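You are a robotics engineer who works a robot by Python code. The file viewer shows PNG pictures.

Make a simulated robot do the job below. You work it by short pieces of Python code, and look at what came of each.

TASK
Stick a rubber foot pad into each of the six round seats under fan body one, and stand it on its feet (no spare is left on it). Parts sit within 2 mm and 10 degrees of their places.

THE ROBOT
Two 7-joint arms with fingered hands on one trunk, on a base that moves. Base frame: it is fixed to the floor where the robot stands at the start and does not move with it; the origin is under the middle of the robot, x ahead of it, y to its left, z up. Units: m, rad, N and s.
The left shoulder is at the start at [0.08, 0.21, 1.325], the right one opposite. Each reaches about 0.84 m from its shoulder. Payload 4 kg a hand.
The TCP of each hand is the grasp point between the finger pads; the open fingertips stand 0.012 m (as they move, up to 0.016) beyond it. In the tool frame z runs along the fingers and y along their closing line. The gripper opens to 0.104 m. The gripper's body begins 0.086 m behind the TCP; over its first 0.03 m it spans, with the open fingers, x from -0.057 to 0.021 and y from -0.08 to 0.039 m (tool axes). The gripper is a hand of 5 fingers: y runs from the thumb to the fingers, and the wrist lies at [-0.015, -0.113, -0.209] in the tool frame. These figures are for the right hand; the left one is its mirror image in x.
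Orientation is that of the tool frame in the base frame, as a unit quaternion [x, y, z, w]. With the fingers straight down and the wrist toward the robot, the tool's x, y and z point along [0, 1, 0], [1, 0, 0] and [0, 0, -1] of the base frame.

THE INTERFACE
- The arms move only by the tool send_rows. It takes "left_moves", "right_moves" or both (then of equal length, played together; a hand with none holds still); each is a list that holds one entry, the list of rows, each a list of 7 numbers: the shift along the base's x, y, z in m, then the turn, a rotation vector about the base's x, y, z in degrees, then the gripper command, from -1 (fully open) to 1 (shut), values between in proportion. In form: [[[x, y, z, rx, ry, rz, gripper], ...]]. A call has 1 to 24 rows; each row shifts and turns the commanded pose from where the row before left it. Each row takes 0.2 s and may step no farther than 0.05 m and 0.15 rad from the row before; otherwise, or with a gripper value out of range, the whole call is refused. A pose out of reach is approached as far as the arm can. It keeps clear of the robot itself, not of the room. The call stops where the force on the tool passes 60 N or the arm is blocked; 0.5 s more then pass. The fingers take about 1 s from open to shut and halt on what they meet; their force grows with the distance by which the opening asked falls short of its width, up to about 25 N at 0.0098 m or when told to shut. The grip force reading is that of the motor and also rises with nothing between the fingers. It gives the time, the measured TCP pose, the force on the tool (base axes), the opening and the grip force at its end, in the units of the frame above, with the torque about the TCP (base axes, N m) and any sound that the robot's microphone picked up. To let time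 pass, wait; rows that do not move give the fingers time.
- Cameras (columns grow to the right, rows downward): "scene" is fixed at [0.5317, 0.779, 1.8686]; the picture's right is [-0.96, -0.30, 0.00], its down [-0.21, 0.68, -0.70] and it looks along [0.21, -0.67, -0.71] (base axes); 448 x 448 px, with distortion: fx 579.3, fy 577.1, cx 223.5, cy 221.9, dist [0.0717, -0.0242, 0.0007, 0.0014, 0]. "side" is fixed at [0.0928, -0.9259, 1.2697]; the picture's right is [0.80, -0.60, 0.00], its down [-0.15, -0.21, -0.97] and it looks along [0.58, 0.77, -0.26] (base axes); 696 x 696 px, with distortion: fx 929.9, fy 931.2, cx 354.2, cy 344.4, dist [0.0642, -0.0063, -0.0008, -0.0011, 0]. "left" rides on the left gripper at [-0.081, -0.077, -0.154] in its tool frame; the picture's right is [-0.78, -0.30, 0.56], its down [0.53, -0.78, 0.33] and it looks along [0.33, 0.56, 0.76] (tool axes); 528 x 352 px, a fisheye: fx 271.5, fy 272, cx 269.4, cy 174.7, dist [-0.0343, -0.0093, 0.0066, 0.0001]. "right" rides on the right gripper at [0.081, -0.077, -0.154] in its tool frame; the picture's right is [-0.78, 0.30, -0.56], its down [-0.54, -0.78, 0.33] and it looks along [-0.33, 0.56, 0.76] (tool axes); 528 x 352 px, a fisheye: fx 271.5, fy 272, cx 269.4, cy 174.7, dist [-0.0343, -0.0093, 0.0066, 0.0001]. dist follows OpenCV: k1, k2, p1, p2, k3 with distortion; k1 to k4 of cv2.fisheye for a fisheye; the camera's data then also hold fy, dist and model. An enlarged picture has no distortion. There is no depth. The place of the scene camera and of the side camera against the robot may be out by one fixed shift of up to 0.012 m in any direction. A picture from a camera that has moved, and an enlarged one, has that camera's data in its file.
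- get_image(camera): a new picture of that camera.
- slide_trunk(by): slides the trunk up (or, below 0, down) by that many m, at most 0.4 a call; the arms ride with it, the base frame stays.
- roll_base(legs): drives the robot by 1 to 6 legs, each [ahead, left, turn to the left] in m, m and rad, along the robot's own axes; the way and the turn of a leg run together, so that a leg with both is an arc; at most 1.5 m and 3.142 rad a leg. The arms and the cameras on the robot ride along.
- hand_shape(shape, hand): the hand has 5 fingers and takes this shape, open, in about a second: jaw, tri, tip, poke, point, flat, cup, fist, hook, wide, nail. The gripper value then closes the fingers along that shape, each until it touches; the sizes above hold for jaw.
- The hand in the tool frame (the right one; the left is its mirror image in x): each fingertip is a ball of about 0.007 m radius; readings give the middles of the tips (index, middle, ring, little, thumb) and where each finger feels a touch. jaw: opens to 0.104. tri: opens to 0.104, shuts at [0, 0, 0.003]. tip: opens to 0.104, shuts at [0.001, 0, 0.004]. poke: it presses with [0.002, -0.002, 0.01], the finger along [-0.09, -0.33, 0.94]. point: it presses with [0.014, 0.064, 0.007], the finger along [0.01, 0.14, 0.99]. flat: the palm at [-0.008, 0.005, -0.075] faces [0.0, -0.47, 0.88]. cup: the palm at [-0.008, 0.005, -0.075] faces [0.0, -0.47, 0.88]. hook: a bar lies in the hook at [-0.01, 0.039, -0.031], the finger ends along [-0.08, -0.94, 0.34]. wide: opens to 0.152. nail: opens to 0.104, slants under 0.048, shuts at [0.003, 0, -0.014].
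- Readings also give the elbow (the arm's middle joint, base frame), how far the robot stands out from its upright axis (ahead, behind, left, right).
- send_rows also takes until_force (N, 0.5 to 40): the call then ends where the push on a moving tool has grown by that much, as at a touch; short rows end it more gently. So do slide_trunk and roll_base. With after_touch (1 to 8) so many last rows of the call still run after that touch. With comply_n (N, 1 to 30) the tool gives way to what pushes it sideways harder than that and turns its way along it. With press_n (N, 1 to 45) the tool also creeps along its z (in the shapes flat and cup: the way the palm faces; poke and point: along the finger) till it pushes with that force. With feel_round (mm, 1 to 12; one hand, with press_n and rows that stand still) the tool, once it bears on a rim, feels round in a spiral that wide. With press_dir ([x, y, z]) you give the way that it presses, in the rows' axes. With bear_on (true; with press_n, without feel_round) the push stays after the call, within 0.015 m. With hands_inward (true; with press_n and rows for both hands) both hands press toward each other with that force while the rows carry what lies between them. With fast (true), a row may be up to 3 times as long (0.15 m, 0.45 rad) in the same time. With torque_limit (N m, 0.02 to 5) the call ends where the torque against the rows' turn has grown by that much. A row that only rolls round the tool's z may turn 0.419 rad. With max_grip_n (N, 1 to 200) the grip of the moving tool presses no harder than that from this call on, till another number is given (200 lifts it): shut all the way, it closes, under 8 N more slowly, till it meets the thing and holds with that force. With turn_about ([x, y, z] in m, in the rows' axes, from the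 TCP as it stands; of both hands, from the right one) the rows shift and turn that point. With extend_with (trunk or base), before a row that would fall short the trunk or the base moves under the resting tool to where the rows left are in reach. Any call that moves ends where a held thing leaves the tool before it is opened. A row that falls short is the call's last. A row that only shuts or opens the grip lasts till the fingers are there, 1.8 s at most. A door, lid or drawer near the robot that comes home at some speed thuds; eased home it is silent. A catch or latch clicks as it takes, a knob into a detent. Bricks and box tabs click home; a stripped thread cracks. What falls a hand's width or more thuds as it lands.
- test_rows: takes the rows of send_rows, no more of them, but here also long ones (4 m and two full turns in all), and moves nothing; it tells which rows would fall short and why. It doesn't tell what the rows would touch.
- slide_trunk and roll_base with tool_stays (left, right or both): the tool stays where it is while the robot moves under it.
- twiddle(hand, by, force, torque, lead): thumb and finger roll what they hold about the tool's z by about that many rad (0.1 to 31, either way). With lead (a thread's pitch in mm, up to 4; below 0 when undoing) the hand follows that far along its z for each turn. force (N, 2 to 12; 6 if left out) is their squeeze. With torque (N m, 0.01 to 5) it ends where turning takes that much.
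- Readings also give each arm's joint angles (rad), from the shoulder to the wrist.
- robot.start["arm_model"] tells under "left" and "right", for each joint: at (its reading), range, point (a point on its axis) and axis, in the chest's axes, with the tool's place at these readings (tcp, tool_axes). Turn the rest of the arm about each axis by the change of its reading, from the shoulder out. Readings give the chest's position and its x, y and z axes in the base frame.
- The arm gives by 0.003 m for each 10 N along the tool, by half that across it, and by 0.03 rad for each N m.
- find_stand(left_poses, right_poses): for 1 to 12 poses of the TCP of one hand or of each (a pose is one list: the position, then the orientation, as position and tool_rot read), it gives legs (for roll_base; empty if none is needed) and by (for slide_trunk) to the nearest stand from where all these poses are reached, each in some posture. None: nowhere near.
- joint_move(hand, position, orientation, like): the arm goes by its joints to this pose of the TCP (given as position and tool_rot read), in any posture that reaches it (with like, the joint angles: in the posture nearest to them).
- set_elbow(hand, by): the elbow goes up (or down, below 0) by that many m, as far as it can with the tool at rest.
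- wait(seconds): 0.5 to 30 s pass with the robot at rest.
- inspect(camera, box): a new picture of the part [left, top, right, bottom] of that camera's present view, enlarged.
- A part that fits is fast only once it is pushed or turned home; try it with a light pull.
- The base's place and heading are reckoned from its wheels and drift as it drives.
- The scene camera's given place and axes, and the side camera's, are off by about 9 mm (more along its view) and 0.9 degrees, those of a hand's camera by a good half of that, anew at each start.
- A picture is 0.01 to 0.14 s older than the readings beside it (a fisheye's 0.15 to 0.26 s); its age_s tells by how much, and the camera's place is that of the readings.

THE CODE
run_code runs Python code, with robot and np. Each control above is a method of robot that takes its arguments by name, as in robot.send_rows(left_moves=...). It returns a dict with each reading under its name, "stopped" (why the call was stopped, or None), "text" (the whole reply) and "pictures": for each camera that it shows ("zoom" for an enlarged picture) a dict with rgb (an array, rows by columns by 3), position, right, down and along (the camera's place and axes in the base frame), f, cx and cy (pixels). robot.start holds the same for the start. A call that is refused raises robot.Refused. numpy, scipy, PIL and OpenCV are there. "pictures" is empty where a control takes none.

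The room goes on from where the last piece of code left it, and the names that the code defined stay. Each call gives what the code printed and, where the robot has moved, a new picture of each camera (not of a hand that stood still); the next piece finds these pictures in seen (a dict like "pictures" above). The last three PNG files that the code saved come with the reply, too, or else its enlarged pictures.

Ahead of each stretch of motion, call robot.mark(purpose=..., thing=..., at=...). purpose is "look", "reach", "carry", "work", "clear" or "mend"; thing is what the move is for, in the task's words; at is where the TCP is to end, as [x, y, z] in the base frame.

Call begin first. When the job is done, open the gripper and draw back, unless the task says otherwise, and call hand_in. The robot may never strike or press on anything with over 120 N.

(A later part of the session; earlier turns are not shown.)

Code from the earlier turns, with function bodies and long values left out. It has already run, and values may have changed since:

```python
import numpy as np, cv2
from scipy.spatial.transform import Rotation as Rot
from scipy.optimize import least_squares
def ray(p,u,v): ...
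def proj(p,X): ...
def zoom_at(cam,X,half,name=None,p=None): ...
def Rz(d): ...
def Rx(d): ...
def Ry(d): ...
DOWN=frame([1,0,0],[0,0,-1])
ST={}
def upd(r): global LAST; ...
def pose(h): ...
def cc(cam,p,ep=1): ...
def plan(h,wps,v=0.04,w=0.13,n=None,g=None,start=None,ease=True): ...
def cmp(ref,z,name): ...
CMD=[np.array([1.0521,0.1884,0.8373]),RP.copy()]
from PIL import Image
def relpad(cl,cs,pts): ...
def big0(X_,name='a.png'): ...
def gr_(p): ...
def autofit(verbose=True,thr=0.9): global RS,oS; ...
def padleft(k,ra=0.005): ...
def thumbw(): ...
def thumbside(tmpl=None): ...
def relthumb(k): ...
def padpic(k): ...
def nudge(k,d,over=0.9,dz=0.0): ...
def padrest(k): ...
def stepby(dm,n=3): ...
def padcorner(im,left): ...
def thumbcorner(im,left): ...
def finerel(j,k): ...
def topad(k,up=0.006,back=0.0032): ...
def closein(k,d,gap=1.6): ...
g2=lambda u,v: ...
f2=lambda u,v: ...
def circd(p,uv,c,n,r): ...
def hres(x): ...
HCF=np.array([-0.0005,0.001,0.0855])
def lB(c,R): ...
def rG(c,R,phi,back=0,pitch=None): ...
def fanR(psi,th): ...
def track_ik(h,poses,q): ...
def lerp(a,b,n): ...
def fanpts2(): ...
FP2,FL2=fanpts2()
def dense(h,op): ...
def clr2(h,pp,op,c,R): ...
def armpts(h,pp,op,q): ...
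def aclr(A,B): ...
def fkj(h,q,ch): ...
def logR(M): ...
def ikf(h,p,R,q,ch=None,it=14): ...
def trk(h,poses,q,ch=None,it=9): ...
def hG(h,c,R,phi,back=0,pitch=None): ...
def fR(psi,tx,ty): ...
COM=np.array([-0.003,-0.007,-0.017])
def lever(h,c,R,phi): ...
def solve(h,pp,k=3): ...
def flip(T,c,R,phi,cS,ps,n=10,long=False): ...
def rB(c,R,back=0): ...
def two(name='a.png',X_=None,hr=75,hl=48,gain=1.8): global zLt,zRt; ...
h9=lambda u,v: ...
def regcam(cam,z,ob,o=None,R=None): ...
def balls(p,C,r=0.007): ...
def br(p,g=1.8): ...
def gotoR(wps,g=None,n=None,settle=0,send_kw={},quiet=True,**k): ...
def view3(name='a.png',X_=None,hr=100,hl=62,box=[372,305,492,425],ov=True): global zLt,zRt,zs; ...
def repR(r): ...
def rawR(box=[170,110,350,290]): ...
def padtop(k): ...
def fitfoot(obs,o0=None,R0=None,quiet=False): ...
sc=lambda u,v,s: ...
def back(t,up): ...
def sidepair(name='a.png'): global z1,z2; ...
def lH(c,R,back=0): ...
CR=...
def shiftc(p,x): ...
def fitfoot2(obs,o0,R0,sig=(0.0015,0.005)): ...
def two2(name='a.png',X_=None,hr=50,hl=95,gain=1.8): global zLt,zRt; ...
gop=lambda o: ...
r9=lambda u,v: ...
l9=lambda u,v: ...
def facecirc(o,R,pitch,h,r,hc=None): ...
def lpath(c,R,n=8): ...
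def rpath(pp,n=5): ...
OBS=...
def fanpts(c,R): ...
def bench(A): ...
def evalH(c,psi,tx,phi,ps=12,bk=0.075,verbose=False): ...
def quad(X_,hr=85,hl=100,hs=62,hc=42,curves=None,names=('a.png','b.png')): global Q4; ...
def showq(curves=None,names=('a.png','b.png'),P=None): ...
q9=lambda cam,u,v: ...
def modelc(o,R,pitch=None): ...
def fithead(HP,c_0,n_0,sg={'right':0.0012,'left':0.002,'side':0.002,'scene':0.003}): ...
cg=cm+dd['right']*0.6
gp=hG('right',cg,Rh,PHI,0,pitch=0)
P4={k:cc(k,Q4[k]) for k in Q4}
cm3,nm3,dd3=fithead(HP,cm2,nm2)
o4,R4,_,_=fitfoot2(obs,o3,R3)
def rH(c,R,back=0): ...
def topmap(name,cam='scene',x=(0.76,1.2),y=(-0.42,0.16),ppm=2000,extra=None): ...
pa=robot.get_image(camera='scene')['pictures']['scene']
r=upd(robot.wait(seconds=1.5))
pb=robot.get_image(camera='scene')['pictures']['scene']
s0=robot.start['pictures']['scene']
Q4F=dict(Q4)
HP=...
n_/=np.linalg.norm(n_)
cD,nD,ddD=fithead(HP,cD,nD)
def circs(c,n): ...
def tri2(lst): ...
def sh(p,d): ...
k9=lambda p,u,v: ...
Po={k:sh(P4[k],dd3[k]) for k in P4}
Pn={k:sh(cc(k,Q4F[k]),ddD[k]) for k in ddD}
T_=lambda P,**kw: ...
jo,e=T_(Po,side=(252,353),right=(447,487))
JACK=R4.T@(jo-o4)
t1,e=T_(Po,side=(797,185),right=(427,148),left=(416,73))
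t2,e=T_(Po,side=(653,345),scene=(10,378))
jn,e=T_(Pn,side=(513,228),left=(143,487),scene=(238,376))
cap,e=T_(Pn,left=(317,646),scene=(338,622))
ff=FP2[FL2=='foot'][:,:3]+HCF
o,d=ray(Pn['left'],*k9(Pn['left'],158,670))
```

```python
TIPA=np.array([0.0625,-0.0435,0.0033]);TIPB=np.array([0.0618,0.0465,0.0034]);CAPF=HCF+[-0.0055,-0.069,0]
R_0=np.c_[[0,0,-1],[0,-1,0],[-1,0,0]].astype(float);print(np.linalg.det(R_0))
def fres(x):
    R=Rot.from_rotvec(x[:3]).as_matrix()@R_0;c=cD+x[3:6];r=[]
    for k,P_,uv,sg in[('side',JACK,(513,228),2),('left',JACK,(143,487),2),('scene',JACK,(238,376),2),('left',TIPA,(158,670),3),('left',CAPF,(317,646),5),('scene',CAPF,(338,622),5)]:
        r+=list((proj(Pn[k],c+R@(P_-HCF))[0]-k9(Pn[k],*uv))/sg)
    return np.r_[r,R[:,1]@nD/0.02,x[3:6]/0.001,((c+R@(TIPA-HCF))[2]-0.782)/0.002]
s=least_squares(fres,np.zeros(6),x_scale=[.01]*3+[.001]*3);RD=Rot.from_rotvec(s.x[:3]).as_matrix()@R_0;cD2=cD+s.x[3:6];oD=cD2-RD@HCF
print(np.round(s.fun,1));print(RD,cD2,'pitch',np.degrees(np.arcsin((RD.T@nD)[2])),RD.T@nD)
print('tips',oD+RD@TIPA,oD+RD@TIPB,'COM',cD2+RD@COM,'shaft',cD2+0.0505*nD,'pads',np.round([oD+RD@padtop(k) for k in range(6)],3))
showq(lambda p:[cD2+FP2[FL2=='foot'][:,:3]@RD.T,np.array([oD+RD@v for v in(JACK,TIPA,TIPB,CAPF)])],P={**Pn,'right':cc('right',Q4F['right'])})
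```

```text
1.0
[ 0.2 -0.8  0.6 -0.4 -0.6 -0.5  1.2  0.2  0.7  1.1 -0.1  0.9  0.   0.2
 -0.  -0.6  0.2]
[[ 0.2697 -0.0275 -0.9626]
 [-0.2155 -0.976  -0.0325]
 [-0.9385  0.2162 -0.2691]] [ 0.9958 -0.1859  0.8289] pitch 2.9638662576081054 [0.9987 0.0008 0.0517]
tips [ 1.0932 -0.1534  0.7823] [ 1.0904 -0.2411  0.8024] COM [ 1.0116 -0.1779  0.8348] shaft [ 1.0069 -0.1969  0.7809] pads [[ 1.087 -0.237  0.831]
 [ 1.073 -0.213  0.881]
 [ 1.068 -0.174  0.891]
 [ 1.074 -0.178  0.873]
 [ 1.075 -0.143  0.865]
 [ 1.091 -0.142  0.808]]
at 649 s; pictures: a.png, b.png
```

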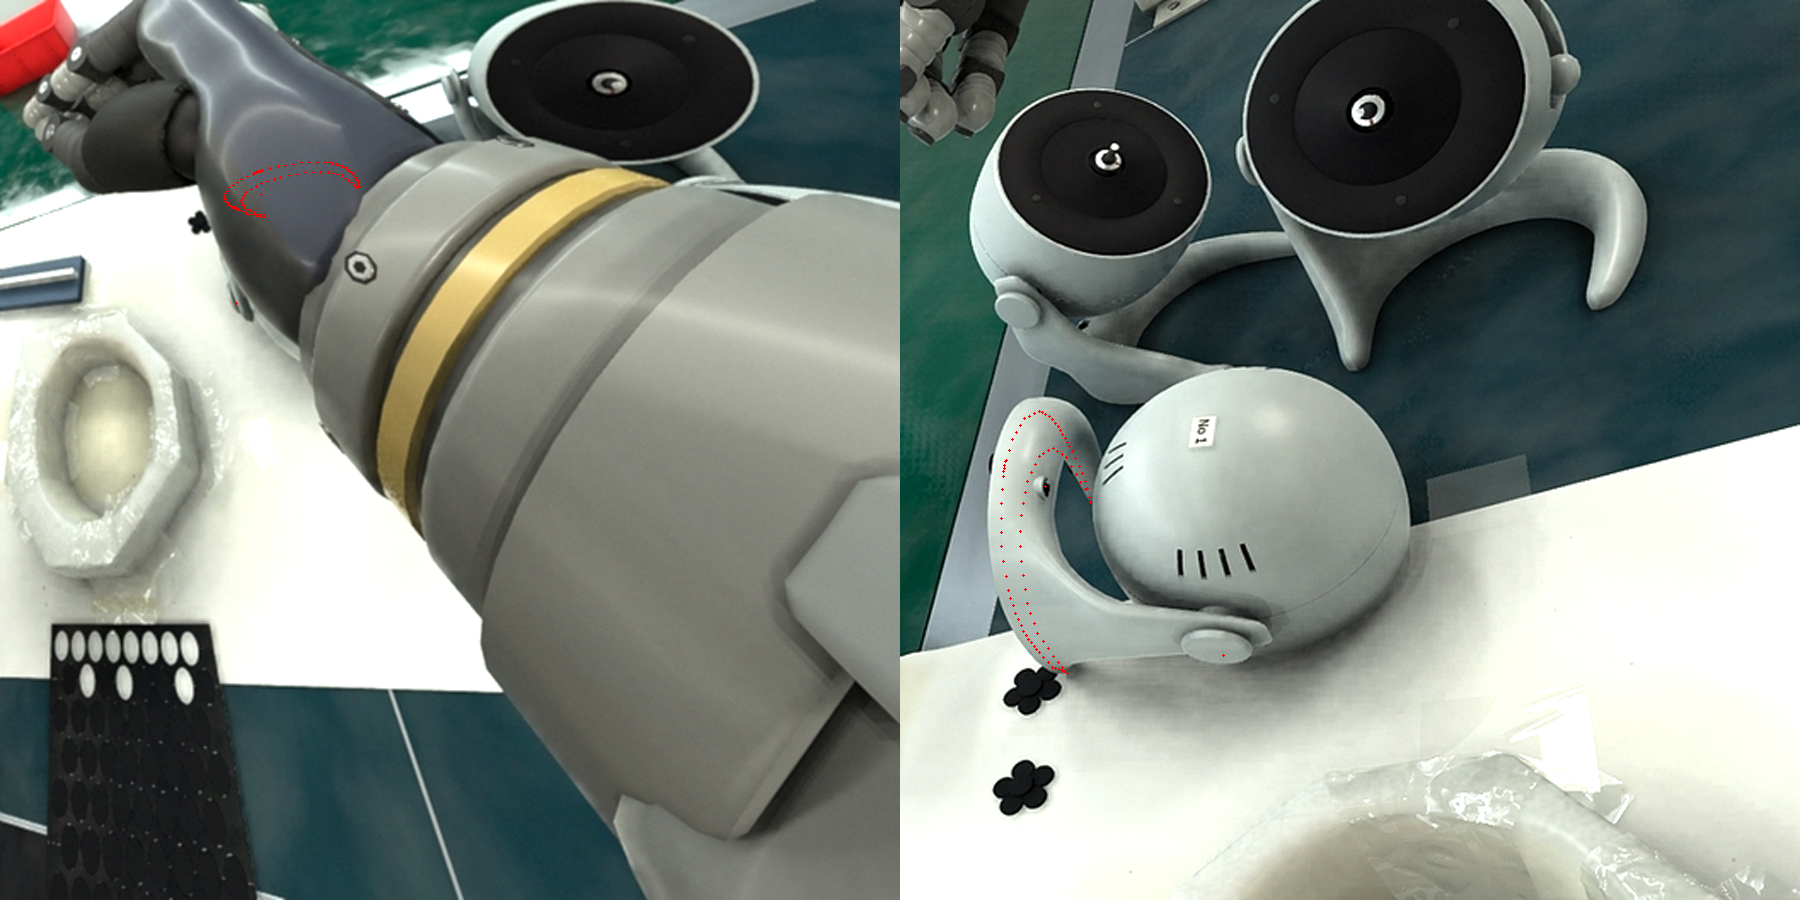

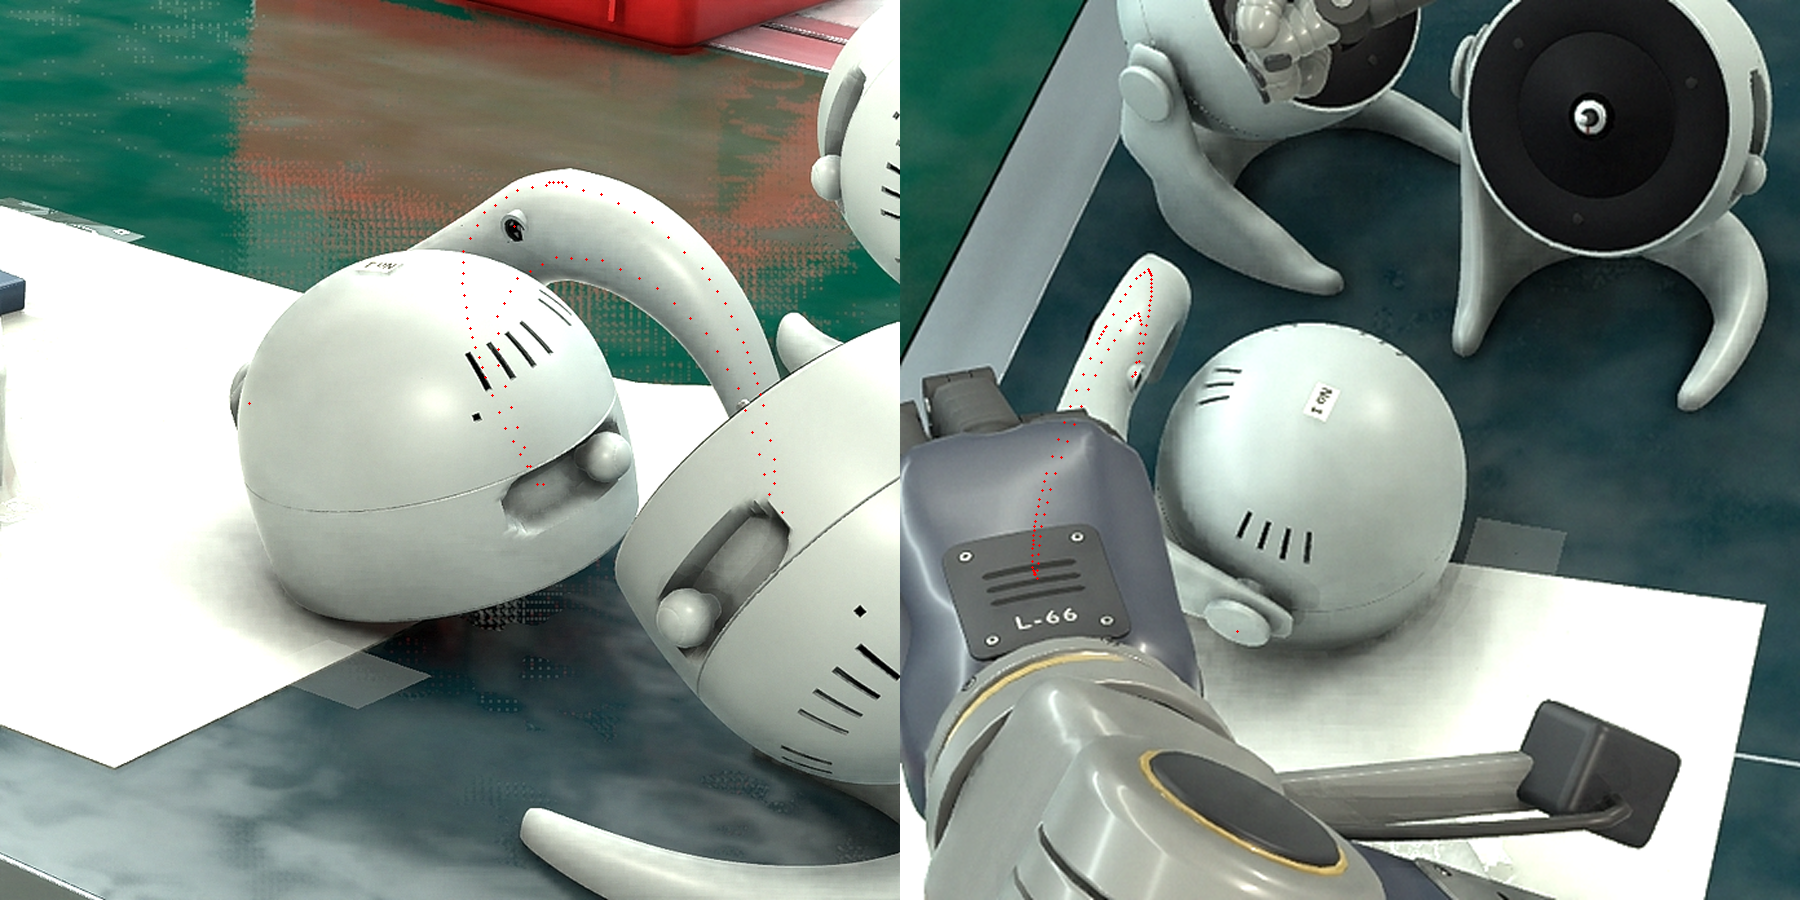

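```python
def reframe(p,raw_half,X_,cam):
    """pixel of a former 900-px panel -> ray, by taking the same zoom again (same box in the camera)"""
    return None
# earlier poses: right hand at the handover
prH=np.array([0.9504,-0.0976,1.0911]);RrH=gp[1]
zS=cc('side',zoom_at('side',cg,62,None,cc('side',robot.get_image(camera='side')['pictures']['side'])))
pr,Rr=pose('right');Xn=pr+Rr@(RrH.T@(cg-prH))
zR_=cc('right',zoom_at('right',Xn,125,None,cc('right',robot.get_image(camera='right')['pictures']['right'])))
def raytool(p,uv,pp):
    o,d=ray(p,*k9(p,*uv));return pp[1].T@(o-pp[0]),pp[1].T@d
def tri3(rs):
    A=np.zeros((3,3));b=np.zeros(3)
    for o,d in rs: M=np.eye(3)-np.outer(d,d);A+=M;b+=M@o
    X_=np.linalg.solve(A,b);return np.round(X_*1e3,1),[round(float(np.linalg.norm(np.cross(X_-o,d)))*1e3,1) for o,d in rs]
def onx(r_,x): o,d=r_;return np.round((o+d*(x-o[0])/d[0])*1e3,1)
for nm_,us,ur,x in[('open thumb IP',(157,552),(402,615),0.009),('open index DIP',(773,520),(517,183),0.014),('open index PIP',(772,615),(562,160),0.014),('shut thumb IP',(201,547),(414,571),0.009),('shut index DIP',(739,517),(517,193),0.014),('shut index PIP',(764,613),(565,160),0.014)]:
    a=raytool(zS,us,(prH,RrH));b=raytool(zR_,ur,(pr,Rr));print(nm_,tri3([a,b]),'side only',onx(a,x),'hand cam only',onx(b,x))
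print('tips in side view',[onx(raytool(zS,u,(prH,RrH)),x) for u,x in(((112,487),0.0),((750,482),0.006))])
```

```text
open thumb IP (array([ 15. , -59.6, -25.5]), [0.7, 0.7]) side only [  9.  -57.5 -20.1] hand cam only [  9.  -57.5 -12.8]
open index DIP (array([ 19.9,  50.6, -17.5]), [1.8, 1.8]) side only [ 14.   55.  -13.4] hand cam only [14.  62.5 -1.6]
open index PIP (array([ 21.1,  43.9, -41.2]), [1.8, 1.8]) side only [ 14.   48.7 -36.3] hand cam only [ 14.   58.4 -24.6]
shut thumb IP (array([ 15.2, -51.8, -24.5]), [0.5, 0.5]) side only [  9.  -49.3 -18.6] hand cam only [  9.  -48.9 -11.4]
shut index DIP (array([ 20.2,  44.9, -18.7]), [0.4, 0.4]) side only [ 14.   48.8 -12.9] hand cam only [14.  57.1 -4.1]
shut index PIP (array([ 21.4,  42.6, -42. ]), [0.9, 0.9]) side only [ 14.   47.4 -35.9] hand cam only [ 14.   57.4 -26.3]
tips in side view [array([  0. , -58.4,   4.2]), array([ 6. , 58.1,  3.8])]
at 649 s; pictures: 3812_zoom.png, 3814_zoom.png
```

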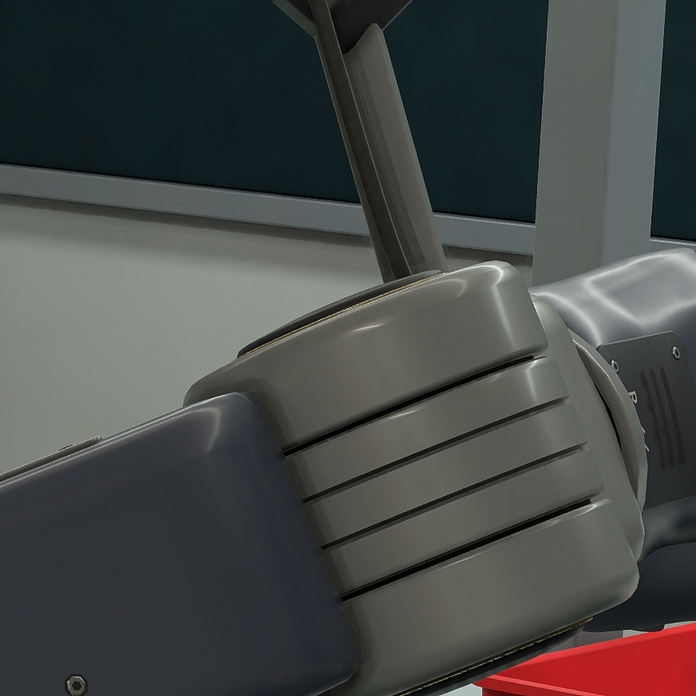

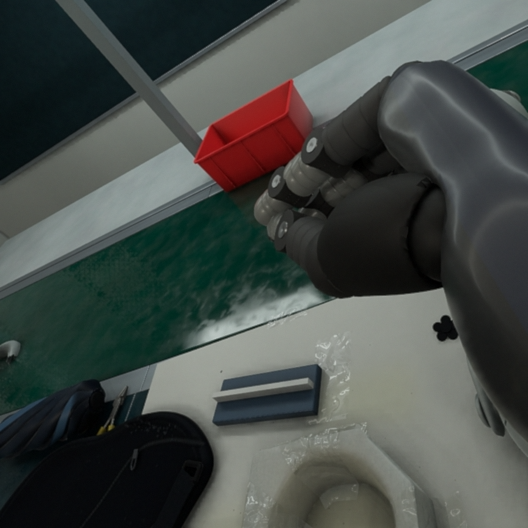

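```python
def panel(z,g=2.2,n=900): return cv2.resize(np.clip(255*(z['rgb']/255*g)**0.8,0,255).astype(np.uint8),(n,n),interpolation=cv2.INTER_CUBIC)
pLc=cc('left',robot.get_image(camera='left')['pictures']['left']);pSc=cc('scene',robot.get_image(camera='scene')['pictures']['scene']);pSd=cc('side',robot.get_image(camera='side')['pictures']['side'])
a1=zoom_at('left',np.array([1.085,-0.18,0.84]),32,None,pLc);a2=zoom_at('left',np.array([0.97,-0.12,0.78]),85,None,pLc)
Image.fromarray(np.hstack([panel(a1,1.6),panel(a2,1.3)])).save('a.png')
b1=zoom_at('scene',np.array([1.10,-0.24,0.80]),55,None,pSc);b2=zoom_at('scene',np.array([0.90,-0.27,0.78]),55,None,pSc)
Image.fromarray(np.hstack([panel(b1,2.4),panel(b2,2.4)])).save('b.png')
```

```text
at 649 s; pictures: a.png, b.png
```

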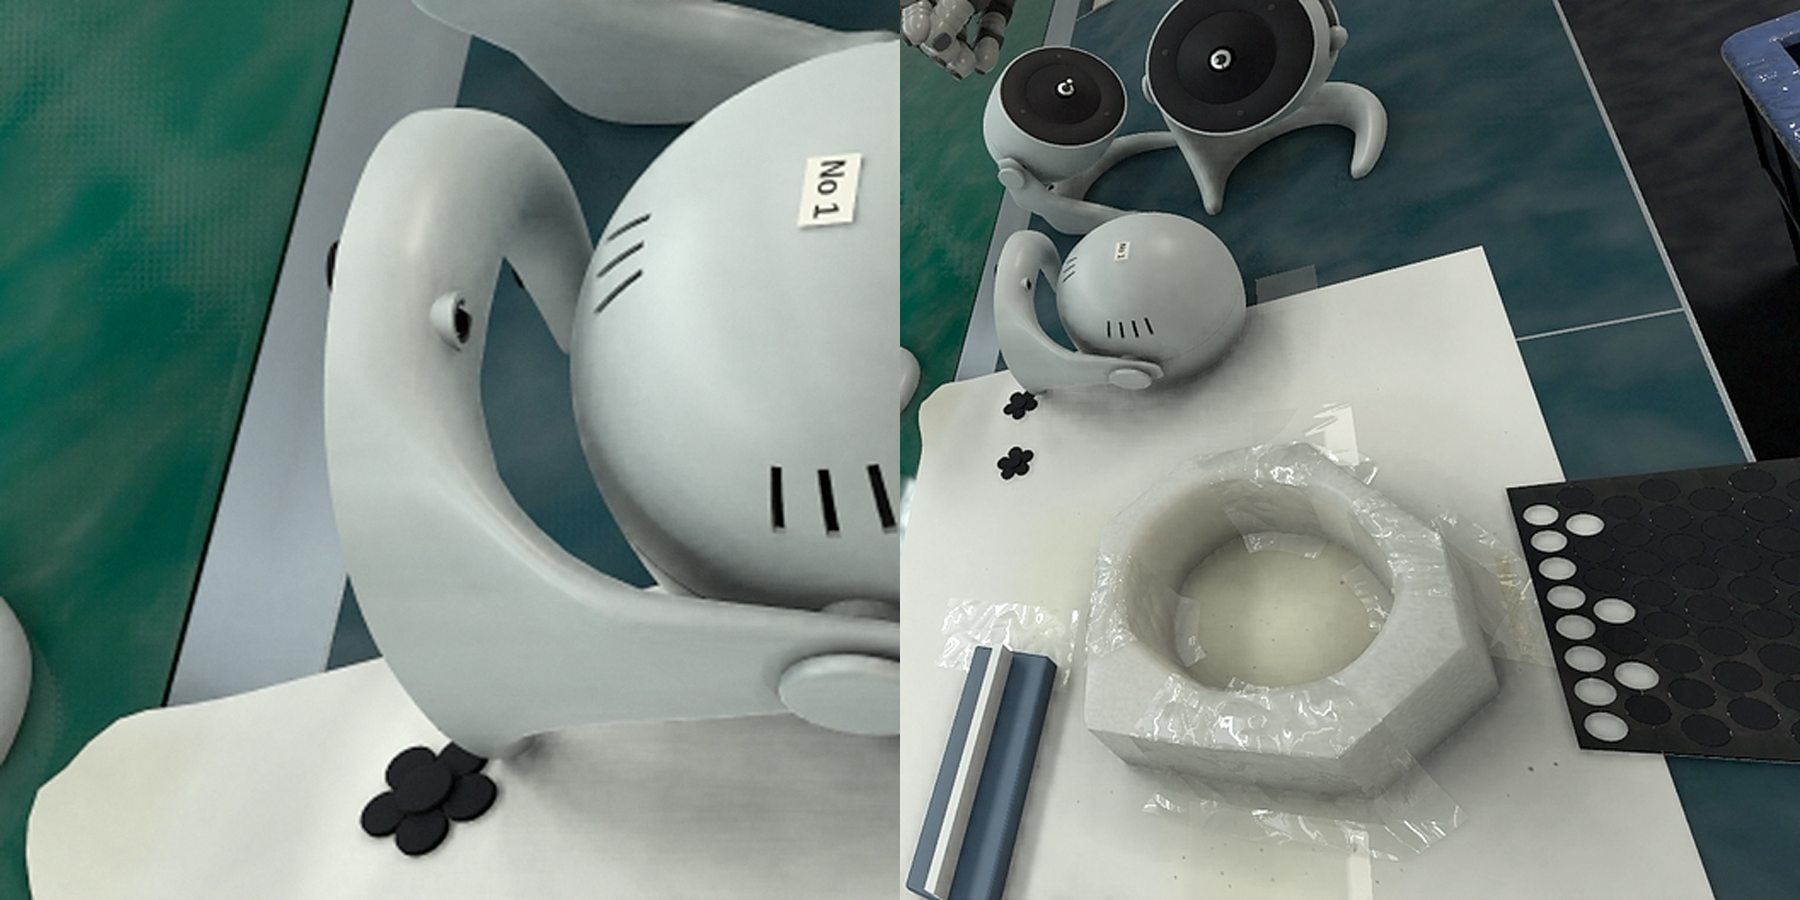

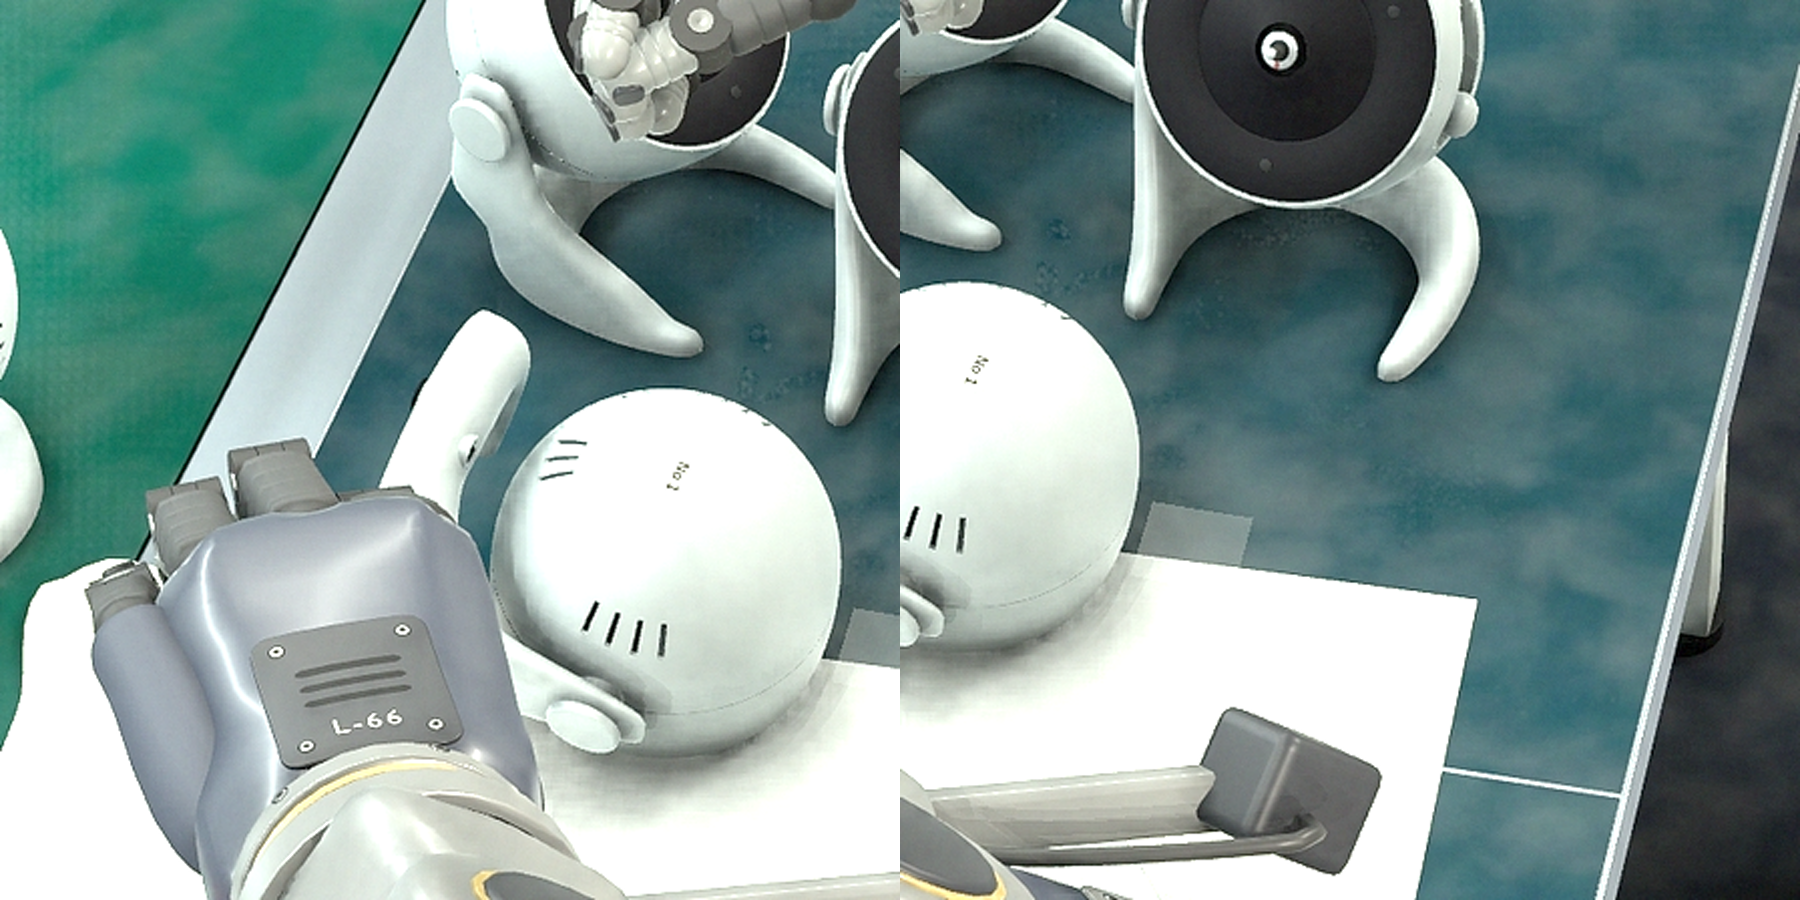

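```python
PITCH=3.0
# fan model with the foot's top ridge and the present pitch
def fanmodel(pitch):
    Rp=Ry(-pitch);P=[[0,0,0,0.0547]];L=['head']
    for a in np.linspace(0,2*np.pi,48,endpoint=False):
        for h,r_,rr in((0.0292,0.0492,0.003),(0.02,0.045,0.008),(0.008,0.045,0.009)): P.append([*(Rp@[h,r_*np.sin(a),r_*np.cos(a)]),rr]);L.append('rim')
    for h,rr in((0.0485,0.002),(0.04,0.004)): P.append([*(Rp@[h,0,0]),rr]);L.append('shaft')
    for k in('knob','neck','foot','pad'):
        for p_ in FP2[FL2==k]: P.append(list(p_));L.append(k)
    for a in np.radians(np.arange(70,300,8)):
        rc=0.046-0.0*abs(np.sin(a));q=np.array([0.013+rc*np.cos(a),0.047*np.sin(a),0.011]);P.append([*(q-HCF),0.011]);L.append('foot')
    P.append([*(np.array([-0.0055,-0.060,0])),0.012]);L.append('neck')
    return np.array(P),np.array(L)
FP3,FL3=fanmodel(PITCH)
def hand3(op):
    k=op/2+0.0075-0.061;P=[];L=[]
    for nm_,x,dz,dy in[('index',0.0055,0,0),('middle',-0.0105,-0.001,0.001),('ring',-0.0275,-0.003,0.001),('little',-0.043,-0.023,-0.002)]:
        ch=np.array([[x,0.0605+k+dy,0.0025+dz-k*0.25,0.007],[x,0.053+k*0.6+dy,-0.015+dz,0.0075],[x,0.047+k*0.2+dy,-0.038+dz*0.8,0.008],[x,0.031,-0.072+dz*.5,0.0105]])
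        for j in range(3):
            for t in np.linspace(0,1,6)[:-1]: P.append(ch[j]+(ch[j+1]-ch[j])*t);L.append(nm_)
    ch=np.array([[0,-0.061-k,0.0005-k*0.3,0.007],[0.001,-0.058-k*0.75,-0.022,0.009],[0,-0.046-k*0.45,-0.046,0.012],[0,-0.032-k*0.2,-0.072,0.018]])
    for j in range(3):
        for t in np.linspace(0,1,6)[:-1]: P.append(ch[j]+(ch[j+1]-ch[j])*t);L.append('thumb' if j==0 else 'thenar')
    for q in[ch[3],[-0.015,0,-0.09,0.022],[-0.015,-0.04,-0.12,0.04],[-0.015,-0.075,-0.16,0.045],[-0.015,-0.113,-0.209,0.055],[0.085,-0.084,-0.163,0.022]]: P.append(q);L.append('body')
    return np.array(P,float),np.array(L)
def clr3(pp,op,c,R):
    H_,L=hand3(op);A=pp[0]+H_[:,:3]@pp[1].T;B=c+FP3[:,:3]@R.T;D=np.linalg.norm(A[:,None]-B[None],axis=2)-H_[:,3,None]-FP3[None,:,3];out={}
    for k in('index','middle','ring','little','thumb','thenar','body'):
        d=D[L==k];i,j=np.unravel_index(d.argmin(),d.shape);out[k]=(round(d.min()*1e3,1),str(FL3[j]))
    out['table']=round(((A[:,2]-H_[:,3])[A[:,0]+H_[:,3]>0.765].min()-0.781)*1e3,1);out['foot']=round(D[:,np.isin(FL3,['foot','pad'])].min()*1e3,1);out['knob']=round(D[:,FL3=='knob'].min()*1e3,1)
    return out
AZ=-17;Rd=Rz(AZ)@Ry(-15)@DOWN;ud=-Rz(AZ)[:,0];OPD=0.12
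mid=np.array([-0.0025,0.0675,0.0]);el=np.radians(50)
tipc=cD2+0.0612*(-ud*np.cos(el)+np.array([0,0,np.sin(el)]));pD=tipc-Rd@mid
print(pD);
for s_,dz in((0,0),(-0.007,0),(-0.007,0.02),(-0.005,0.05)): print(s_,dz,clr3((pD+ud*s_+[0,0,dz],Rd),OPD,cD2,RD))
qR=np.array(ST['right_joint angles']);chest=np.array(ST['chest position'])
Wd=[(pD-ud*0.004+[0,0,0.085],Rd),(pD-ud*0.007+[0,0,0.02],Rd)]
pR_,sR=plan('right',Wd,start=(CR[0],CR[1]),v=0.035,w=0.13);allp=pR_+[(pD+ud*s_,Rd) for s_ in(0,0.06,0.12)]
w,m,el_,Q=trk('right',allp,qR);print(len(pR_),w,m,np.round(Q[-4:],2))
print([round(aclr(armpts('right',pp,OPD,q),OBS),3) for pp,q in zip(allp,Q)])
qL=np.array(ST['left_joint angles']);AL=armpts('left',pose('left'),0.078,qL);print([round(aclr(armpts('right',pp,OPD,q),AL),3) for pp,q in zip(allp,Q)])
```

```text
[ 0.9718 -0.176   0.8584]
0 0 {'index': (np.float64(-0.9), 'head'), 'middle': (np.float64(0.5), 'head'), 'ring': (np.float64(5.9), 'head'), 'little': (np.float64(23.1), 'head'), 'thumb': (np.float64(30.7), 'head'), 'thenar': (np.float64(34.8), 'head'), 'body': (np.float64(45.8), 'head'), 'table': np.float64(54.3), 'foot': np.float64(6.1), 'knob': np.float64(35.5)}
-0.007 0 {'index': (np.float64(-0.2), 'foot'), 'middle': (np.float64(4.4), 'foot'), 'ring': (np.float64(10.2), 'head'), 'little': (np.float64(25.9), 'head'), 'thumb': (np.float64(23.8), 'head'), 'thenar': (np.float64(28.3), 'head'), 'body': (np.float64(41.4), 'head'), 'table': np.float64(54.3), 'foot': np.float64(-0.2), 'knob': np.float64(37.6)}
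-0.007 0.02 {'index': (np.float64(4.5), 'foot'), 'middle': (np.float64(10.8), 'foot'), 'ring': (np.float64(21.4), 'foot'), 'little': (np.float64(42.1), 'head'), 'thumb': (np.float64(29.1), 'head'), 'thenar': (np.float64(37.5), 'head'), 'body': (np.float64(57.8), 'head'), 'table': np.float64(74.3), 'foot': np.float64(4.5), 'knob': np.float64(55.0)}
-0.005 0.05 {'index': (np.float64(28.6), 'foot'), 'middle': (np.float64(34.9), 'foot'), 'ring': (np.float64(43.7), 'foot'), 'little': (np.float64(67.8), 'head'), 'thumb': (np.float64(45.5), 'head'), 'thenar': (np.float64(57.8), 'head'), 'body': (np.float64(84.9), 'head'), 'table': np.float64(104.3), 'foot': np.float64(28.6), 'knob': np.float64(82.6)}
13 1.7820332289309687e-12 0.6079103504888572 [[ 0.31  0.1  -0.55  1.56 -0.49 -0.9   0.71]
 [ 0.31  0.07 -0.55  1.53 -0.54 -0.84  0.76]
 [ 0.31 -0.14 -0.56  1.68 -0.66 -0.82  0.77]
 [ 0.24 -0.34 -0.52  1.8  -0.8  -0.8   0.86]]
[np.float64(0.18), np.float64(0.174), np.float64(0.165), np.float64(0.156), np.float64(0.145), np.float64(0.133), np.float64(0.12), np.float64(0.107), np.float64(0.092), np.float64(0.079), np.float64(0.062), np.float64(0.044), np.float64(0.037), np.float64(0.036), np.float64(0.079), np.float64(0.099)]
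[np.float64(0.227), np.float64(0.237), np.float64(0.248), np.float64(0.26), np.float64(0.271), np.float64(0.261), np.float64(0.24), np.float64(0.218), np.float64(0.198), np.float64(0.182), np.float64(0.181), np.float64(0.196), np.float64(0.204), np.float64(0.214), np.float64(0.217), np.float64(0.175)]
at 649 s; pictures: none, as the robot has not moved
```

```python
def eul(R):
    rho=np.arcsin(R[2,1]);th=np.arctan2(-R[0,1],R[1,1]);M=(Rz(np.degrees(th))@Rx(np.degrees(rho))).T@R
    return np.degrees([th%(2*np.pi),rho,np.arctan2(M[0,2],M[0,0])])
def mkR(th,rho,tau): return Rz(th)@Rx(rho)@Ry(tau)
print(eul(RD))
def diag(c,R,phi,beta=41,zc=0.009,back=0,xc=-0.003,yc=None,pitch=None):
    """thumb on the rim at phi from the top toward the knob side, fingers on the ball opposite"""
    Rh_=R@Ry(-(PITCH if pitch is None else pitch));e=Rh_@np.array([0,np.sin(np.radians(phi)),np.cos(np.radians(phi))]);b=-Rh_[:,0];bb=np.radians(beta)
    y=-e*np.cos(bb)+b*np.sin(bb);z=-e*np.sin(bb)-b*np.cos(bb);Rt=np.c_[np.cross(y,z),y,z]
    return np.array(c)-Rt@np.array([xc,0.003 if yc is None else yc,zc+back]),Rt
cE=np.array([0.885,-0.155,0.829]);RE=Rz(-24)@RD
for phi in(40,45,50,55):
    E=cE+RE@Ry(-PITCH)@np.array([0.0322,0.0522*np.sin(np.radians(phi)),0.0522*np.cos(np.radians(phi))])
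    print(phi,'gap',round((E[2]-0.781)*1e3,1),clr3(diag(cE,RE,phi),0.118,cE,RE))
LOW=np.r_[FP3[np.isin(FL3,['foot','pad','rim','shaft'])]]
def onbench(xy,R,lift=0): return np.array([xy[0],xy[1],0.781+lift-((LOW[:,:3]@R.T)[:,2]-LOW[:,3]).min()])
def pivot(c_0,R_0,cf_,thf,taus,lift=0.001):
    th0,rho0,tau0=eul(R_0);out=[]
    for tau in taus:
        t=(tau0-tau)/tau0;R=mkR(th0+(thf-th0)*min(1,t/0.75),rho0*max(0,1-t/0.15),tau);out.append((onbench(c_0[:2]+(np.array(cf_)-c_0[:2])*t,R,lift),R))
    return out
for thf in(150,125,100):
  for phi in(48,):
    PV=pivot(cE,RE,(0.96,-0.165),thf,[98,90,75,60,45,30,15,0]);PP=[diag(cE,RE,phi)]+[diag(a,b,phi) for a,b in PV];q=Q[-1]
    print('thf',thf)
    for (a,b),pp in zip([(cE,RE)]+PV,PP):
        q,e,m,P_=ikf('right',pp[0],pp[1],q,it=14);A=armpts('right',pp,0.11,q)
        print('  tau',round(eul(b)[2]),'c',np.round(a,3),'err',round(e,4),'m',round(m,2),'wrist',np.round(P_[5],2),'elbow',np.round(P_[3],2),'g tool',np.round(pp[1].T@[0,0,-3.1],1),'T',np.round(pp[1].T@np.cross(a+b@COM-pp[0],[0,0,-3.1]),3),'obs',round(aclr(A,OBS),3),round(aclr(np.c_[a+FP3[:,:3]@b.T,FP3[:,3]],OBS),3))
```

```text
[178.3888  12.4836 106.0001]
40 gap 15.8 {'index': (np.float64(-3.1), 'head'), 'middle': (np.float64(-2.0), 'head'), 'ring': (np.float64(3.2), 'head'), 'little': (np.float64(17.2), 'head'), 'thumb': (np.float64(2.7), 'rim'), 'thenar': (np.float64(7.4), 'head'), 'body': (np.float64(16.0), 'head'), 'table': np.float64(2.3), 'foot': np.float64(11.3), 'knob': np.float64(51.9)}
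45 gap 17.2 {'index': (np.float64(-3.1), 'head'), 'middle': (np.float64(-2.0), 'head'), 'ring': (np.float64(3.2), 'head'), 'little': (np.float64(17.2), 'head'), 'thumb': (np.float64(3.0), 'rim'), 'thenar': (np.float64(7.4), 'head'), 'body': (np.float64(16.0), 'head'), 'table': np.float64(3.8), 'foot': np.float64(12.2), 'knob': np.float64(47.4)}
50 gap 18.6 {'index': (np.float64(-3.1), 'head'), 'middle': (np.float64(-2.0), 'head'), 'ring': (np.float64(3.2), 'head'), 'little': (np.float64(17.2), 'head'), 'thumb': (np.float64(2.8), 'rim'), 'thenar': (np.float64(7.4), 'head'), 'body': (np.float64(16.0), 'head'), 'table': np.float64(5.4), 'foot': np.float64(13.8), 'knob': np.float64(42.7)}
55 gap 20.0 {'index': (np.float64(-3.1), 'head'), 'middle': (np.float64(-2.0), 'head'), 'ring': (np.float64(3.2), 'head'), 'little': (np.float64(17.2), 'head'), 'thumb': (np.float64(2.7), 'rim'), 'thenar': (np.float64(7.4), 'head'), 'body': (np.float64(16.0), 'head'), 'table': np.float64(7.0), 'foot': np.float64(15.5), 'knob': np.float64(38.0)}
thf 150
  tau 106 c [ 0.885 -0.155  0.829] err 0.0 m 0.76 wrist [ 0.67 -0.23  0.92] elbow [ 0.39 -0.23  1.04] g tool [ 1.  -1.9  2.3] T [0.073 0.04  0.003] obs 0.067 0.024
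  tau 98 c [ 0.891 -0.156  0.841] err 0.0 m 0.76 wrist [ 0.68 -0.24  0.94] elbow [ 0.4  -0.25  1.04] g tool [ 0.4 -2.   2.4] T [0.076 0.033 0.014] obs 0.083 0.033
  tau 90 c [ 0.896 -0.157  0.849] err 0.0 m 0.75 wrist [ 0.69 -0.25  0.94] elbow [ 0.4  -0.27  1.04] g tool [-0.1 -1.9  2.4] T [0.076 0.024 0.023] obs 0.096 0.04
  tau 75 c [ 0.907 -0.158  0.867] err 0.0 m 0.36 wrist [ 0.73 -0.27  1.  ] elbow [ 0.49 -0.42  1.1 ] g tool [-0.7 -1.5  2.6] T [0.072 0.017 0.028] obs 0.094 0.047
  tau 60 c [ 0.918 -0.159  0.881] err 0.0 m 0.05 wrist [ 0.77 -0.28  1.03] elbow [ 0.57 -0.46  1.17] g tool [-1.3 -0.9  2.7] T [0.063 0.008 0.032] obs 0.082 0.052
  tau 45 c [ 0.928 -0.161  0.887] err 0.0 m 0.14 wrist [ 0.81 -0.3   1.05] elbow [ 0.53 -0.41  1.09] g tool [-1.7 -0.2  2.6] T [ 0.05  -0.001  0.033] obs 0.07 0.054
  tau 30 c [ 0.939 -0.162  0.887] err 0.0191 m 0.0 wrist [ 0.85 -0.33  1.05] elbow [ 0.55 -0.38  1.07] g tool [-2.1  0.5  2.3] T [ 0.033 -0.01   0.032] obs 0.052 0.047
  tau 15 c [ 0.949 -0.164  0.88 ] err 0.0809 m 0.0 wrist [ 0.85 -0.39  1.02] elbow [ 0.56 -0.4   1.08] g tool [-2.3  1.1  1.8] T [ 0.014 -0.018  0.029] obs 0.028 0.036
  tau 0 c [ 0.96  -0.165  0.869] err 0.1346 m 0.0 wrist [ 0.84 -0.43  0.98] elbow [ 0.56 -0.39  1.08] g tool [-2.3  1.7  1.2] T [-0.006 -0.025  0.023] obs 0.001 0.024
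thf 125
  tau 106 c [ 0.885 -0.155  0.829] err 0.0 m 0.76 wrist [ 0.67 -0.23  0.92] elbow [ 0.39 -0.23  1.04] g tool [ 1.  -1.9  2.3] T [0.073 0.04  0.003] obs 0.067 0.024
  tau 98 c [ 0.891 -0.156  0.841] err 0.0 m 0.75 wrist [ 0.67 -0.23  0.94] elbow [ 0.39 -0.24  1.04] g tool [ 0.4 -2.   2.4] T [0.076 0.033 0.014] obs 0.084 0.033
  tau 90 c [ 0.896 -0.157  0.849] err 0.0 m 0.75 wrist [ 0.68 -0.24  0.94] elbow [ 0.4  -0.26  1.04] g tool [-0.1 -1.9  2.4] T [0.076 0.024 0.023] obs 0.098 0.04
  tau 75 c [ 0.907 -0.158  0.867] err 0.0 m 0.54 wrist [ 0.71 -0.23  1.  ] elbow [ 0.46 -0.38  1.07] g tool [-0.7 -1.5  2.6] T [0.072 0.017 0.028] obs 0.094 0.042
  tau 60 c [ 0.918 -0.159  0.881] err 0.0 m 0.38 wrist [ 0.74 -0.24  1.03] elbow [ 0.49 -0.4   1.08] g tool [-1.3 -0.9  2.7] T [0.063 0.008 0.032] obs 0.08 0.047
  tau 45 c [ 0.928 -0.161  0.887] err 0.0 m 0.37 wrist [ 0.77 -0.26  1.05] elbow [ 0.49 -0.36  1.05] g tool [-1.7 -0.2  2.6] T [ 0.05  -0.001  0.033] obs 0.064 0.049
  tau 30 c [ 0.939 -0.162  0.887] err 0.0 m 0.26 wrist [ 0.8  -0.28  1.06] elbow [ 0.5  -0.32  1.03] g tool [-2.1  0.5  2.3] T [ 0.033 -0.01   0.032] obs 0.045 0.051
  tau 15 c [ 0.949 -0.164  0.88 ] err 0.0 m 0.06 wrist [ 0.83 -0.31  1.04] elbow [ 0.54 -0.36  1.05] g tool [-2.3  1.1  1.8] T [ 0.014 -0.018  0.029] obs 0.029 0.039
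  tau 0 c [ 0.96  -0.165  0.869] err 0.0434 m 0.0 wrist [ 0.84 -0.36  1.  ] elbow [ 0.57 -0.42  1.1 ] g tool [-2.3  1.7  1.2] T [-0.006 -0.025  0.023] obs 0.007 0.022
thf 100
  tau 106 c [ 0.885 -0.155  0.829] err 0.0 m 0.76 wrist [ 0.67 -0.23  0.92] elbow [ 0.39 -0.23  1.04] g tool [ 1.  -1.9  2.3] T [0.073 0.04  0.003] obs 0.067 0.024
  tau 98 c [ 0.891 -0.156  0.841] err 0.0 m 0.75 wrist [ 0.67 -0.22  0.94] elbow [ 0.39 -0.23  1.04] g tool [ 0.4 -2.   2.4] T [0.076 0.033 0.014] obs 0.086 0.033
  tau 90 c [ 0.896 -0.157  0.849] err 0.0 m 0.76 wrist [ 0.68 -0.22  0.94] elbow [ 0.39 -0.23  1.04] g tool [-0.1 -1.9  2.4] T [0.076 0.024 0.023] obs 0.101 0.037
  tau 75 c [ 0.907 -0.158  0.867] err 0.0 m 0.74 wrist [ 0.7 -0.2  1. ] elbow [ 0.42 -0.29  1.04] g tool [-0.7 -1.5  2.6] T [0.072 0.017 0.028] obs 0.09 0.04
  tau 60 c [ 0.918 -0.159  0.881] err 0.0 m 0.77 wrist [ 0.73 -0.19  1.03] elbow [ 0.44 -0.29  1.03] g tool [-1.3 -0.9  2.7] T [0.063 0.008 0.032] obs 0.075 0.048
  tau 45 c [ 0.928 -0.161  0.887] err 0.0 m 0.77 wrist [ 0.75 -0.2   1.05] elbow [ 0.46 -0.26  1.02] g tool [-1.7 -0.2  2.6] T [ 0.05  -0.001  0.033] obs 0.062 0.049
  tau 30 c [ 0.939 -0.162  0.887] err 0.0 m 0.8 wrist [ 0.77 -0.21  1.06] elbow [ 0.47 -0.23  1.01] g tool [-2.1  0.5  2.3] T [ 0.033 -0.01   0.032] obs 0.053 0.049
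  tau 15 c [ 0.949 -0.164  0.88 ] err 0.0 m 0.91 wrist [ 0.78 -0.25  1.04] elbow [ 0.49 -0.21  1.01] g tool [-2.3  1.1  1.8] T [ 0.014 -0.018  0.029] obs 0.041 0.057
  tau 0 c [ 0.96  -0.165  0.869] err 0.0 m 1.01 wrist [ 0.8  -0.29  1.01] elbow [ 0.52 -0.19  1.01] g tool [-2.3  1.7  1.2] T [-0.006 -0.025  0.023] obs 0.034 0.045
at 649 s; pictures: none, as the robot has not moved
```

```python
AZ=-22;Rd=Rz(AZ)@Ry(-15)@DOWN;ud=-Rz(-17)[:,0];el=np.radians(53)
tipc=cD2+0.0615*(Rz(AZ)[:,0]*np.cos(el)+np.array([0,0,np.sin(el)]));pD=tipc-Rd@mid
for s_,dz in((0,0),(-0.002,0),(-0.002,0.012),(0,0.04)): print(s_,dz,clr3((pD+ud*s_+[0,0,dz],Rd),OPD,cD2,RD))
Wd=[(pD+[0,0,0.09],Rd),(pD-ud*0.002+[0,0,0.014],Rd)]
robot.mark(purpose='mend',thing='fan body one',at=[float(x) for x in pD])
r=gotoR(Wd,g=-0.6,v=0.033,w=0.13,quiet=False);repR(r)
p_,R_=pose('right');print('err',np.round((p_-Wd[-1][0])*1e3,1),clr3((p_,R_),r['right_opening'],cD2,RD))
quad(cD2+[0.02,0,0.02],hr=120,hl=45,hs=80,hc=50,curves=None)
```

```text
0 0 {'index': (np.float64(-0.6), 'head'), 'middle': (np.float64(0.8), 'head'), 'ring': (np.float64(6.3), 'head'), 'little': (np.float64(24.0), 'head'), 'thumb': (np.float64(33.4), 'head'), 'thenar': (np.float64(37.8), 'head'), 'body': (np.float64(49.0), 'head'), 'table': np.float64(56.5), 'foot': np.float64(8.5), 'knob': np.float64(35.3)}
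-0.002 0 {'index': (np.float64(0.6), 'head'), 'middle': (np.float64(2.0), 'head'), 'ring': (np.float64(7.3), 'head'), 'little': (np.float64(24.6), 'head'), 'thumb': (np.float64(31.4), 'head'), 'thenar': (np.float64(36.0), 'head'), 'body': (np.float64(47.7), 'head'), 'table': np.float64(56.5), 'foot': np.float64(6.6), 'knob': np.float64(35.6)}
-0.002 0.012 {'index': (np.float64(8.1), 'foot'), 'middle': (np.float64(11.7), 'head'), 'ring': (np.float64(16.7), 'head'), 'little': (np.float64(34.6), 'head'), 'thumb': (np.float64(34.2), 'head'), 'thenar': (np.float64(41.0), 'head'), 'body': (np.float64(57.2), 'head'), 'table': np.float64(68.5), 'foot': np.float64(8.1), 'knob': np.float64(46.6)}
0 0.04 {'index': (np.float64(27.2), 'foot'), 'middle': (np.float64(33.7), 'foot'), 'ring': (np.float64(39.9), 'head'), 'little': (np.float64(58.9), 'head'), 'thumb': (np.float64(47.3), 'head'), 'thenar': (np.float64(58.1), 'head'), 'body': (np.float64(81.6), 'head'), 'table': np.float64(96.5), 'foot': np.float64(27.2), 'knob': np.float64(73.2)}
t 652.9 stopped None
  right [0.9728, -0.1721, 0.8755] F [-0.1, 0.1, -0.9] T [0.01, 0.0, 0.01] open 0.1222 grip 0.1 q [0.241, 0.096, -0.55, 1.557, -0.604, -0.965, 0.883]
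None F [-0.1  0.1 -0.9] T tool [ 0.    0.01 -0.01] open 0.1222 grip 0.1
 touch (tool) None
 tips [[6.1, 66.9, -2.1], [-11.0, 68.6, -1.4], [-28.3, 67.9, -5.5], [-43.0, 64.7, -25.1], [0.6, -68.5, -3.5]]
err [0.3 1.5 0.9] {'index': (np.float64(8.5), 'foot'), 'middle': (np.float64(14.9), 'head'), 'ring': (np.float64(19.4), 'head'), 'little': (np.float64(37.2), 'head'), 'thumb': (np.float64(36.4), 'head'), 'thenar': (np.float64(43.2), 'head'), 'body': (np.float64(59.8), 'head'), 'table': np.float64(71.3), 'foot': np.float64(8.5), 'knob': np.float64(50.5)}
at 653 s; pictures: scene, right, side, a.png, b.png
```

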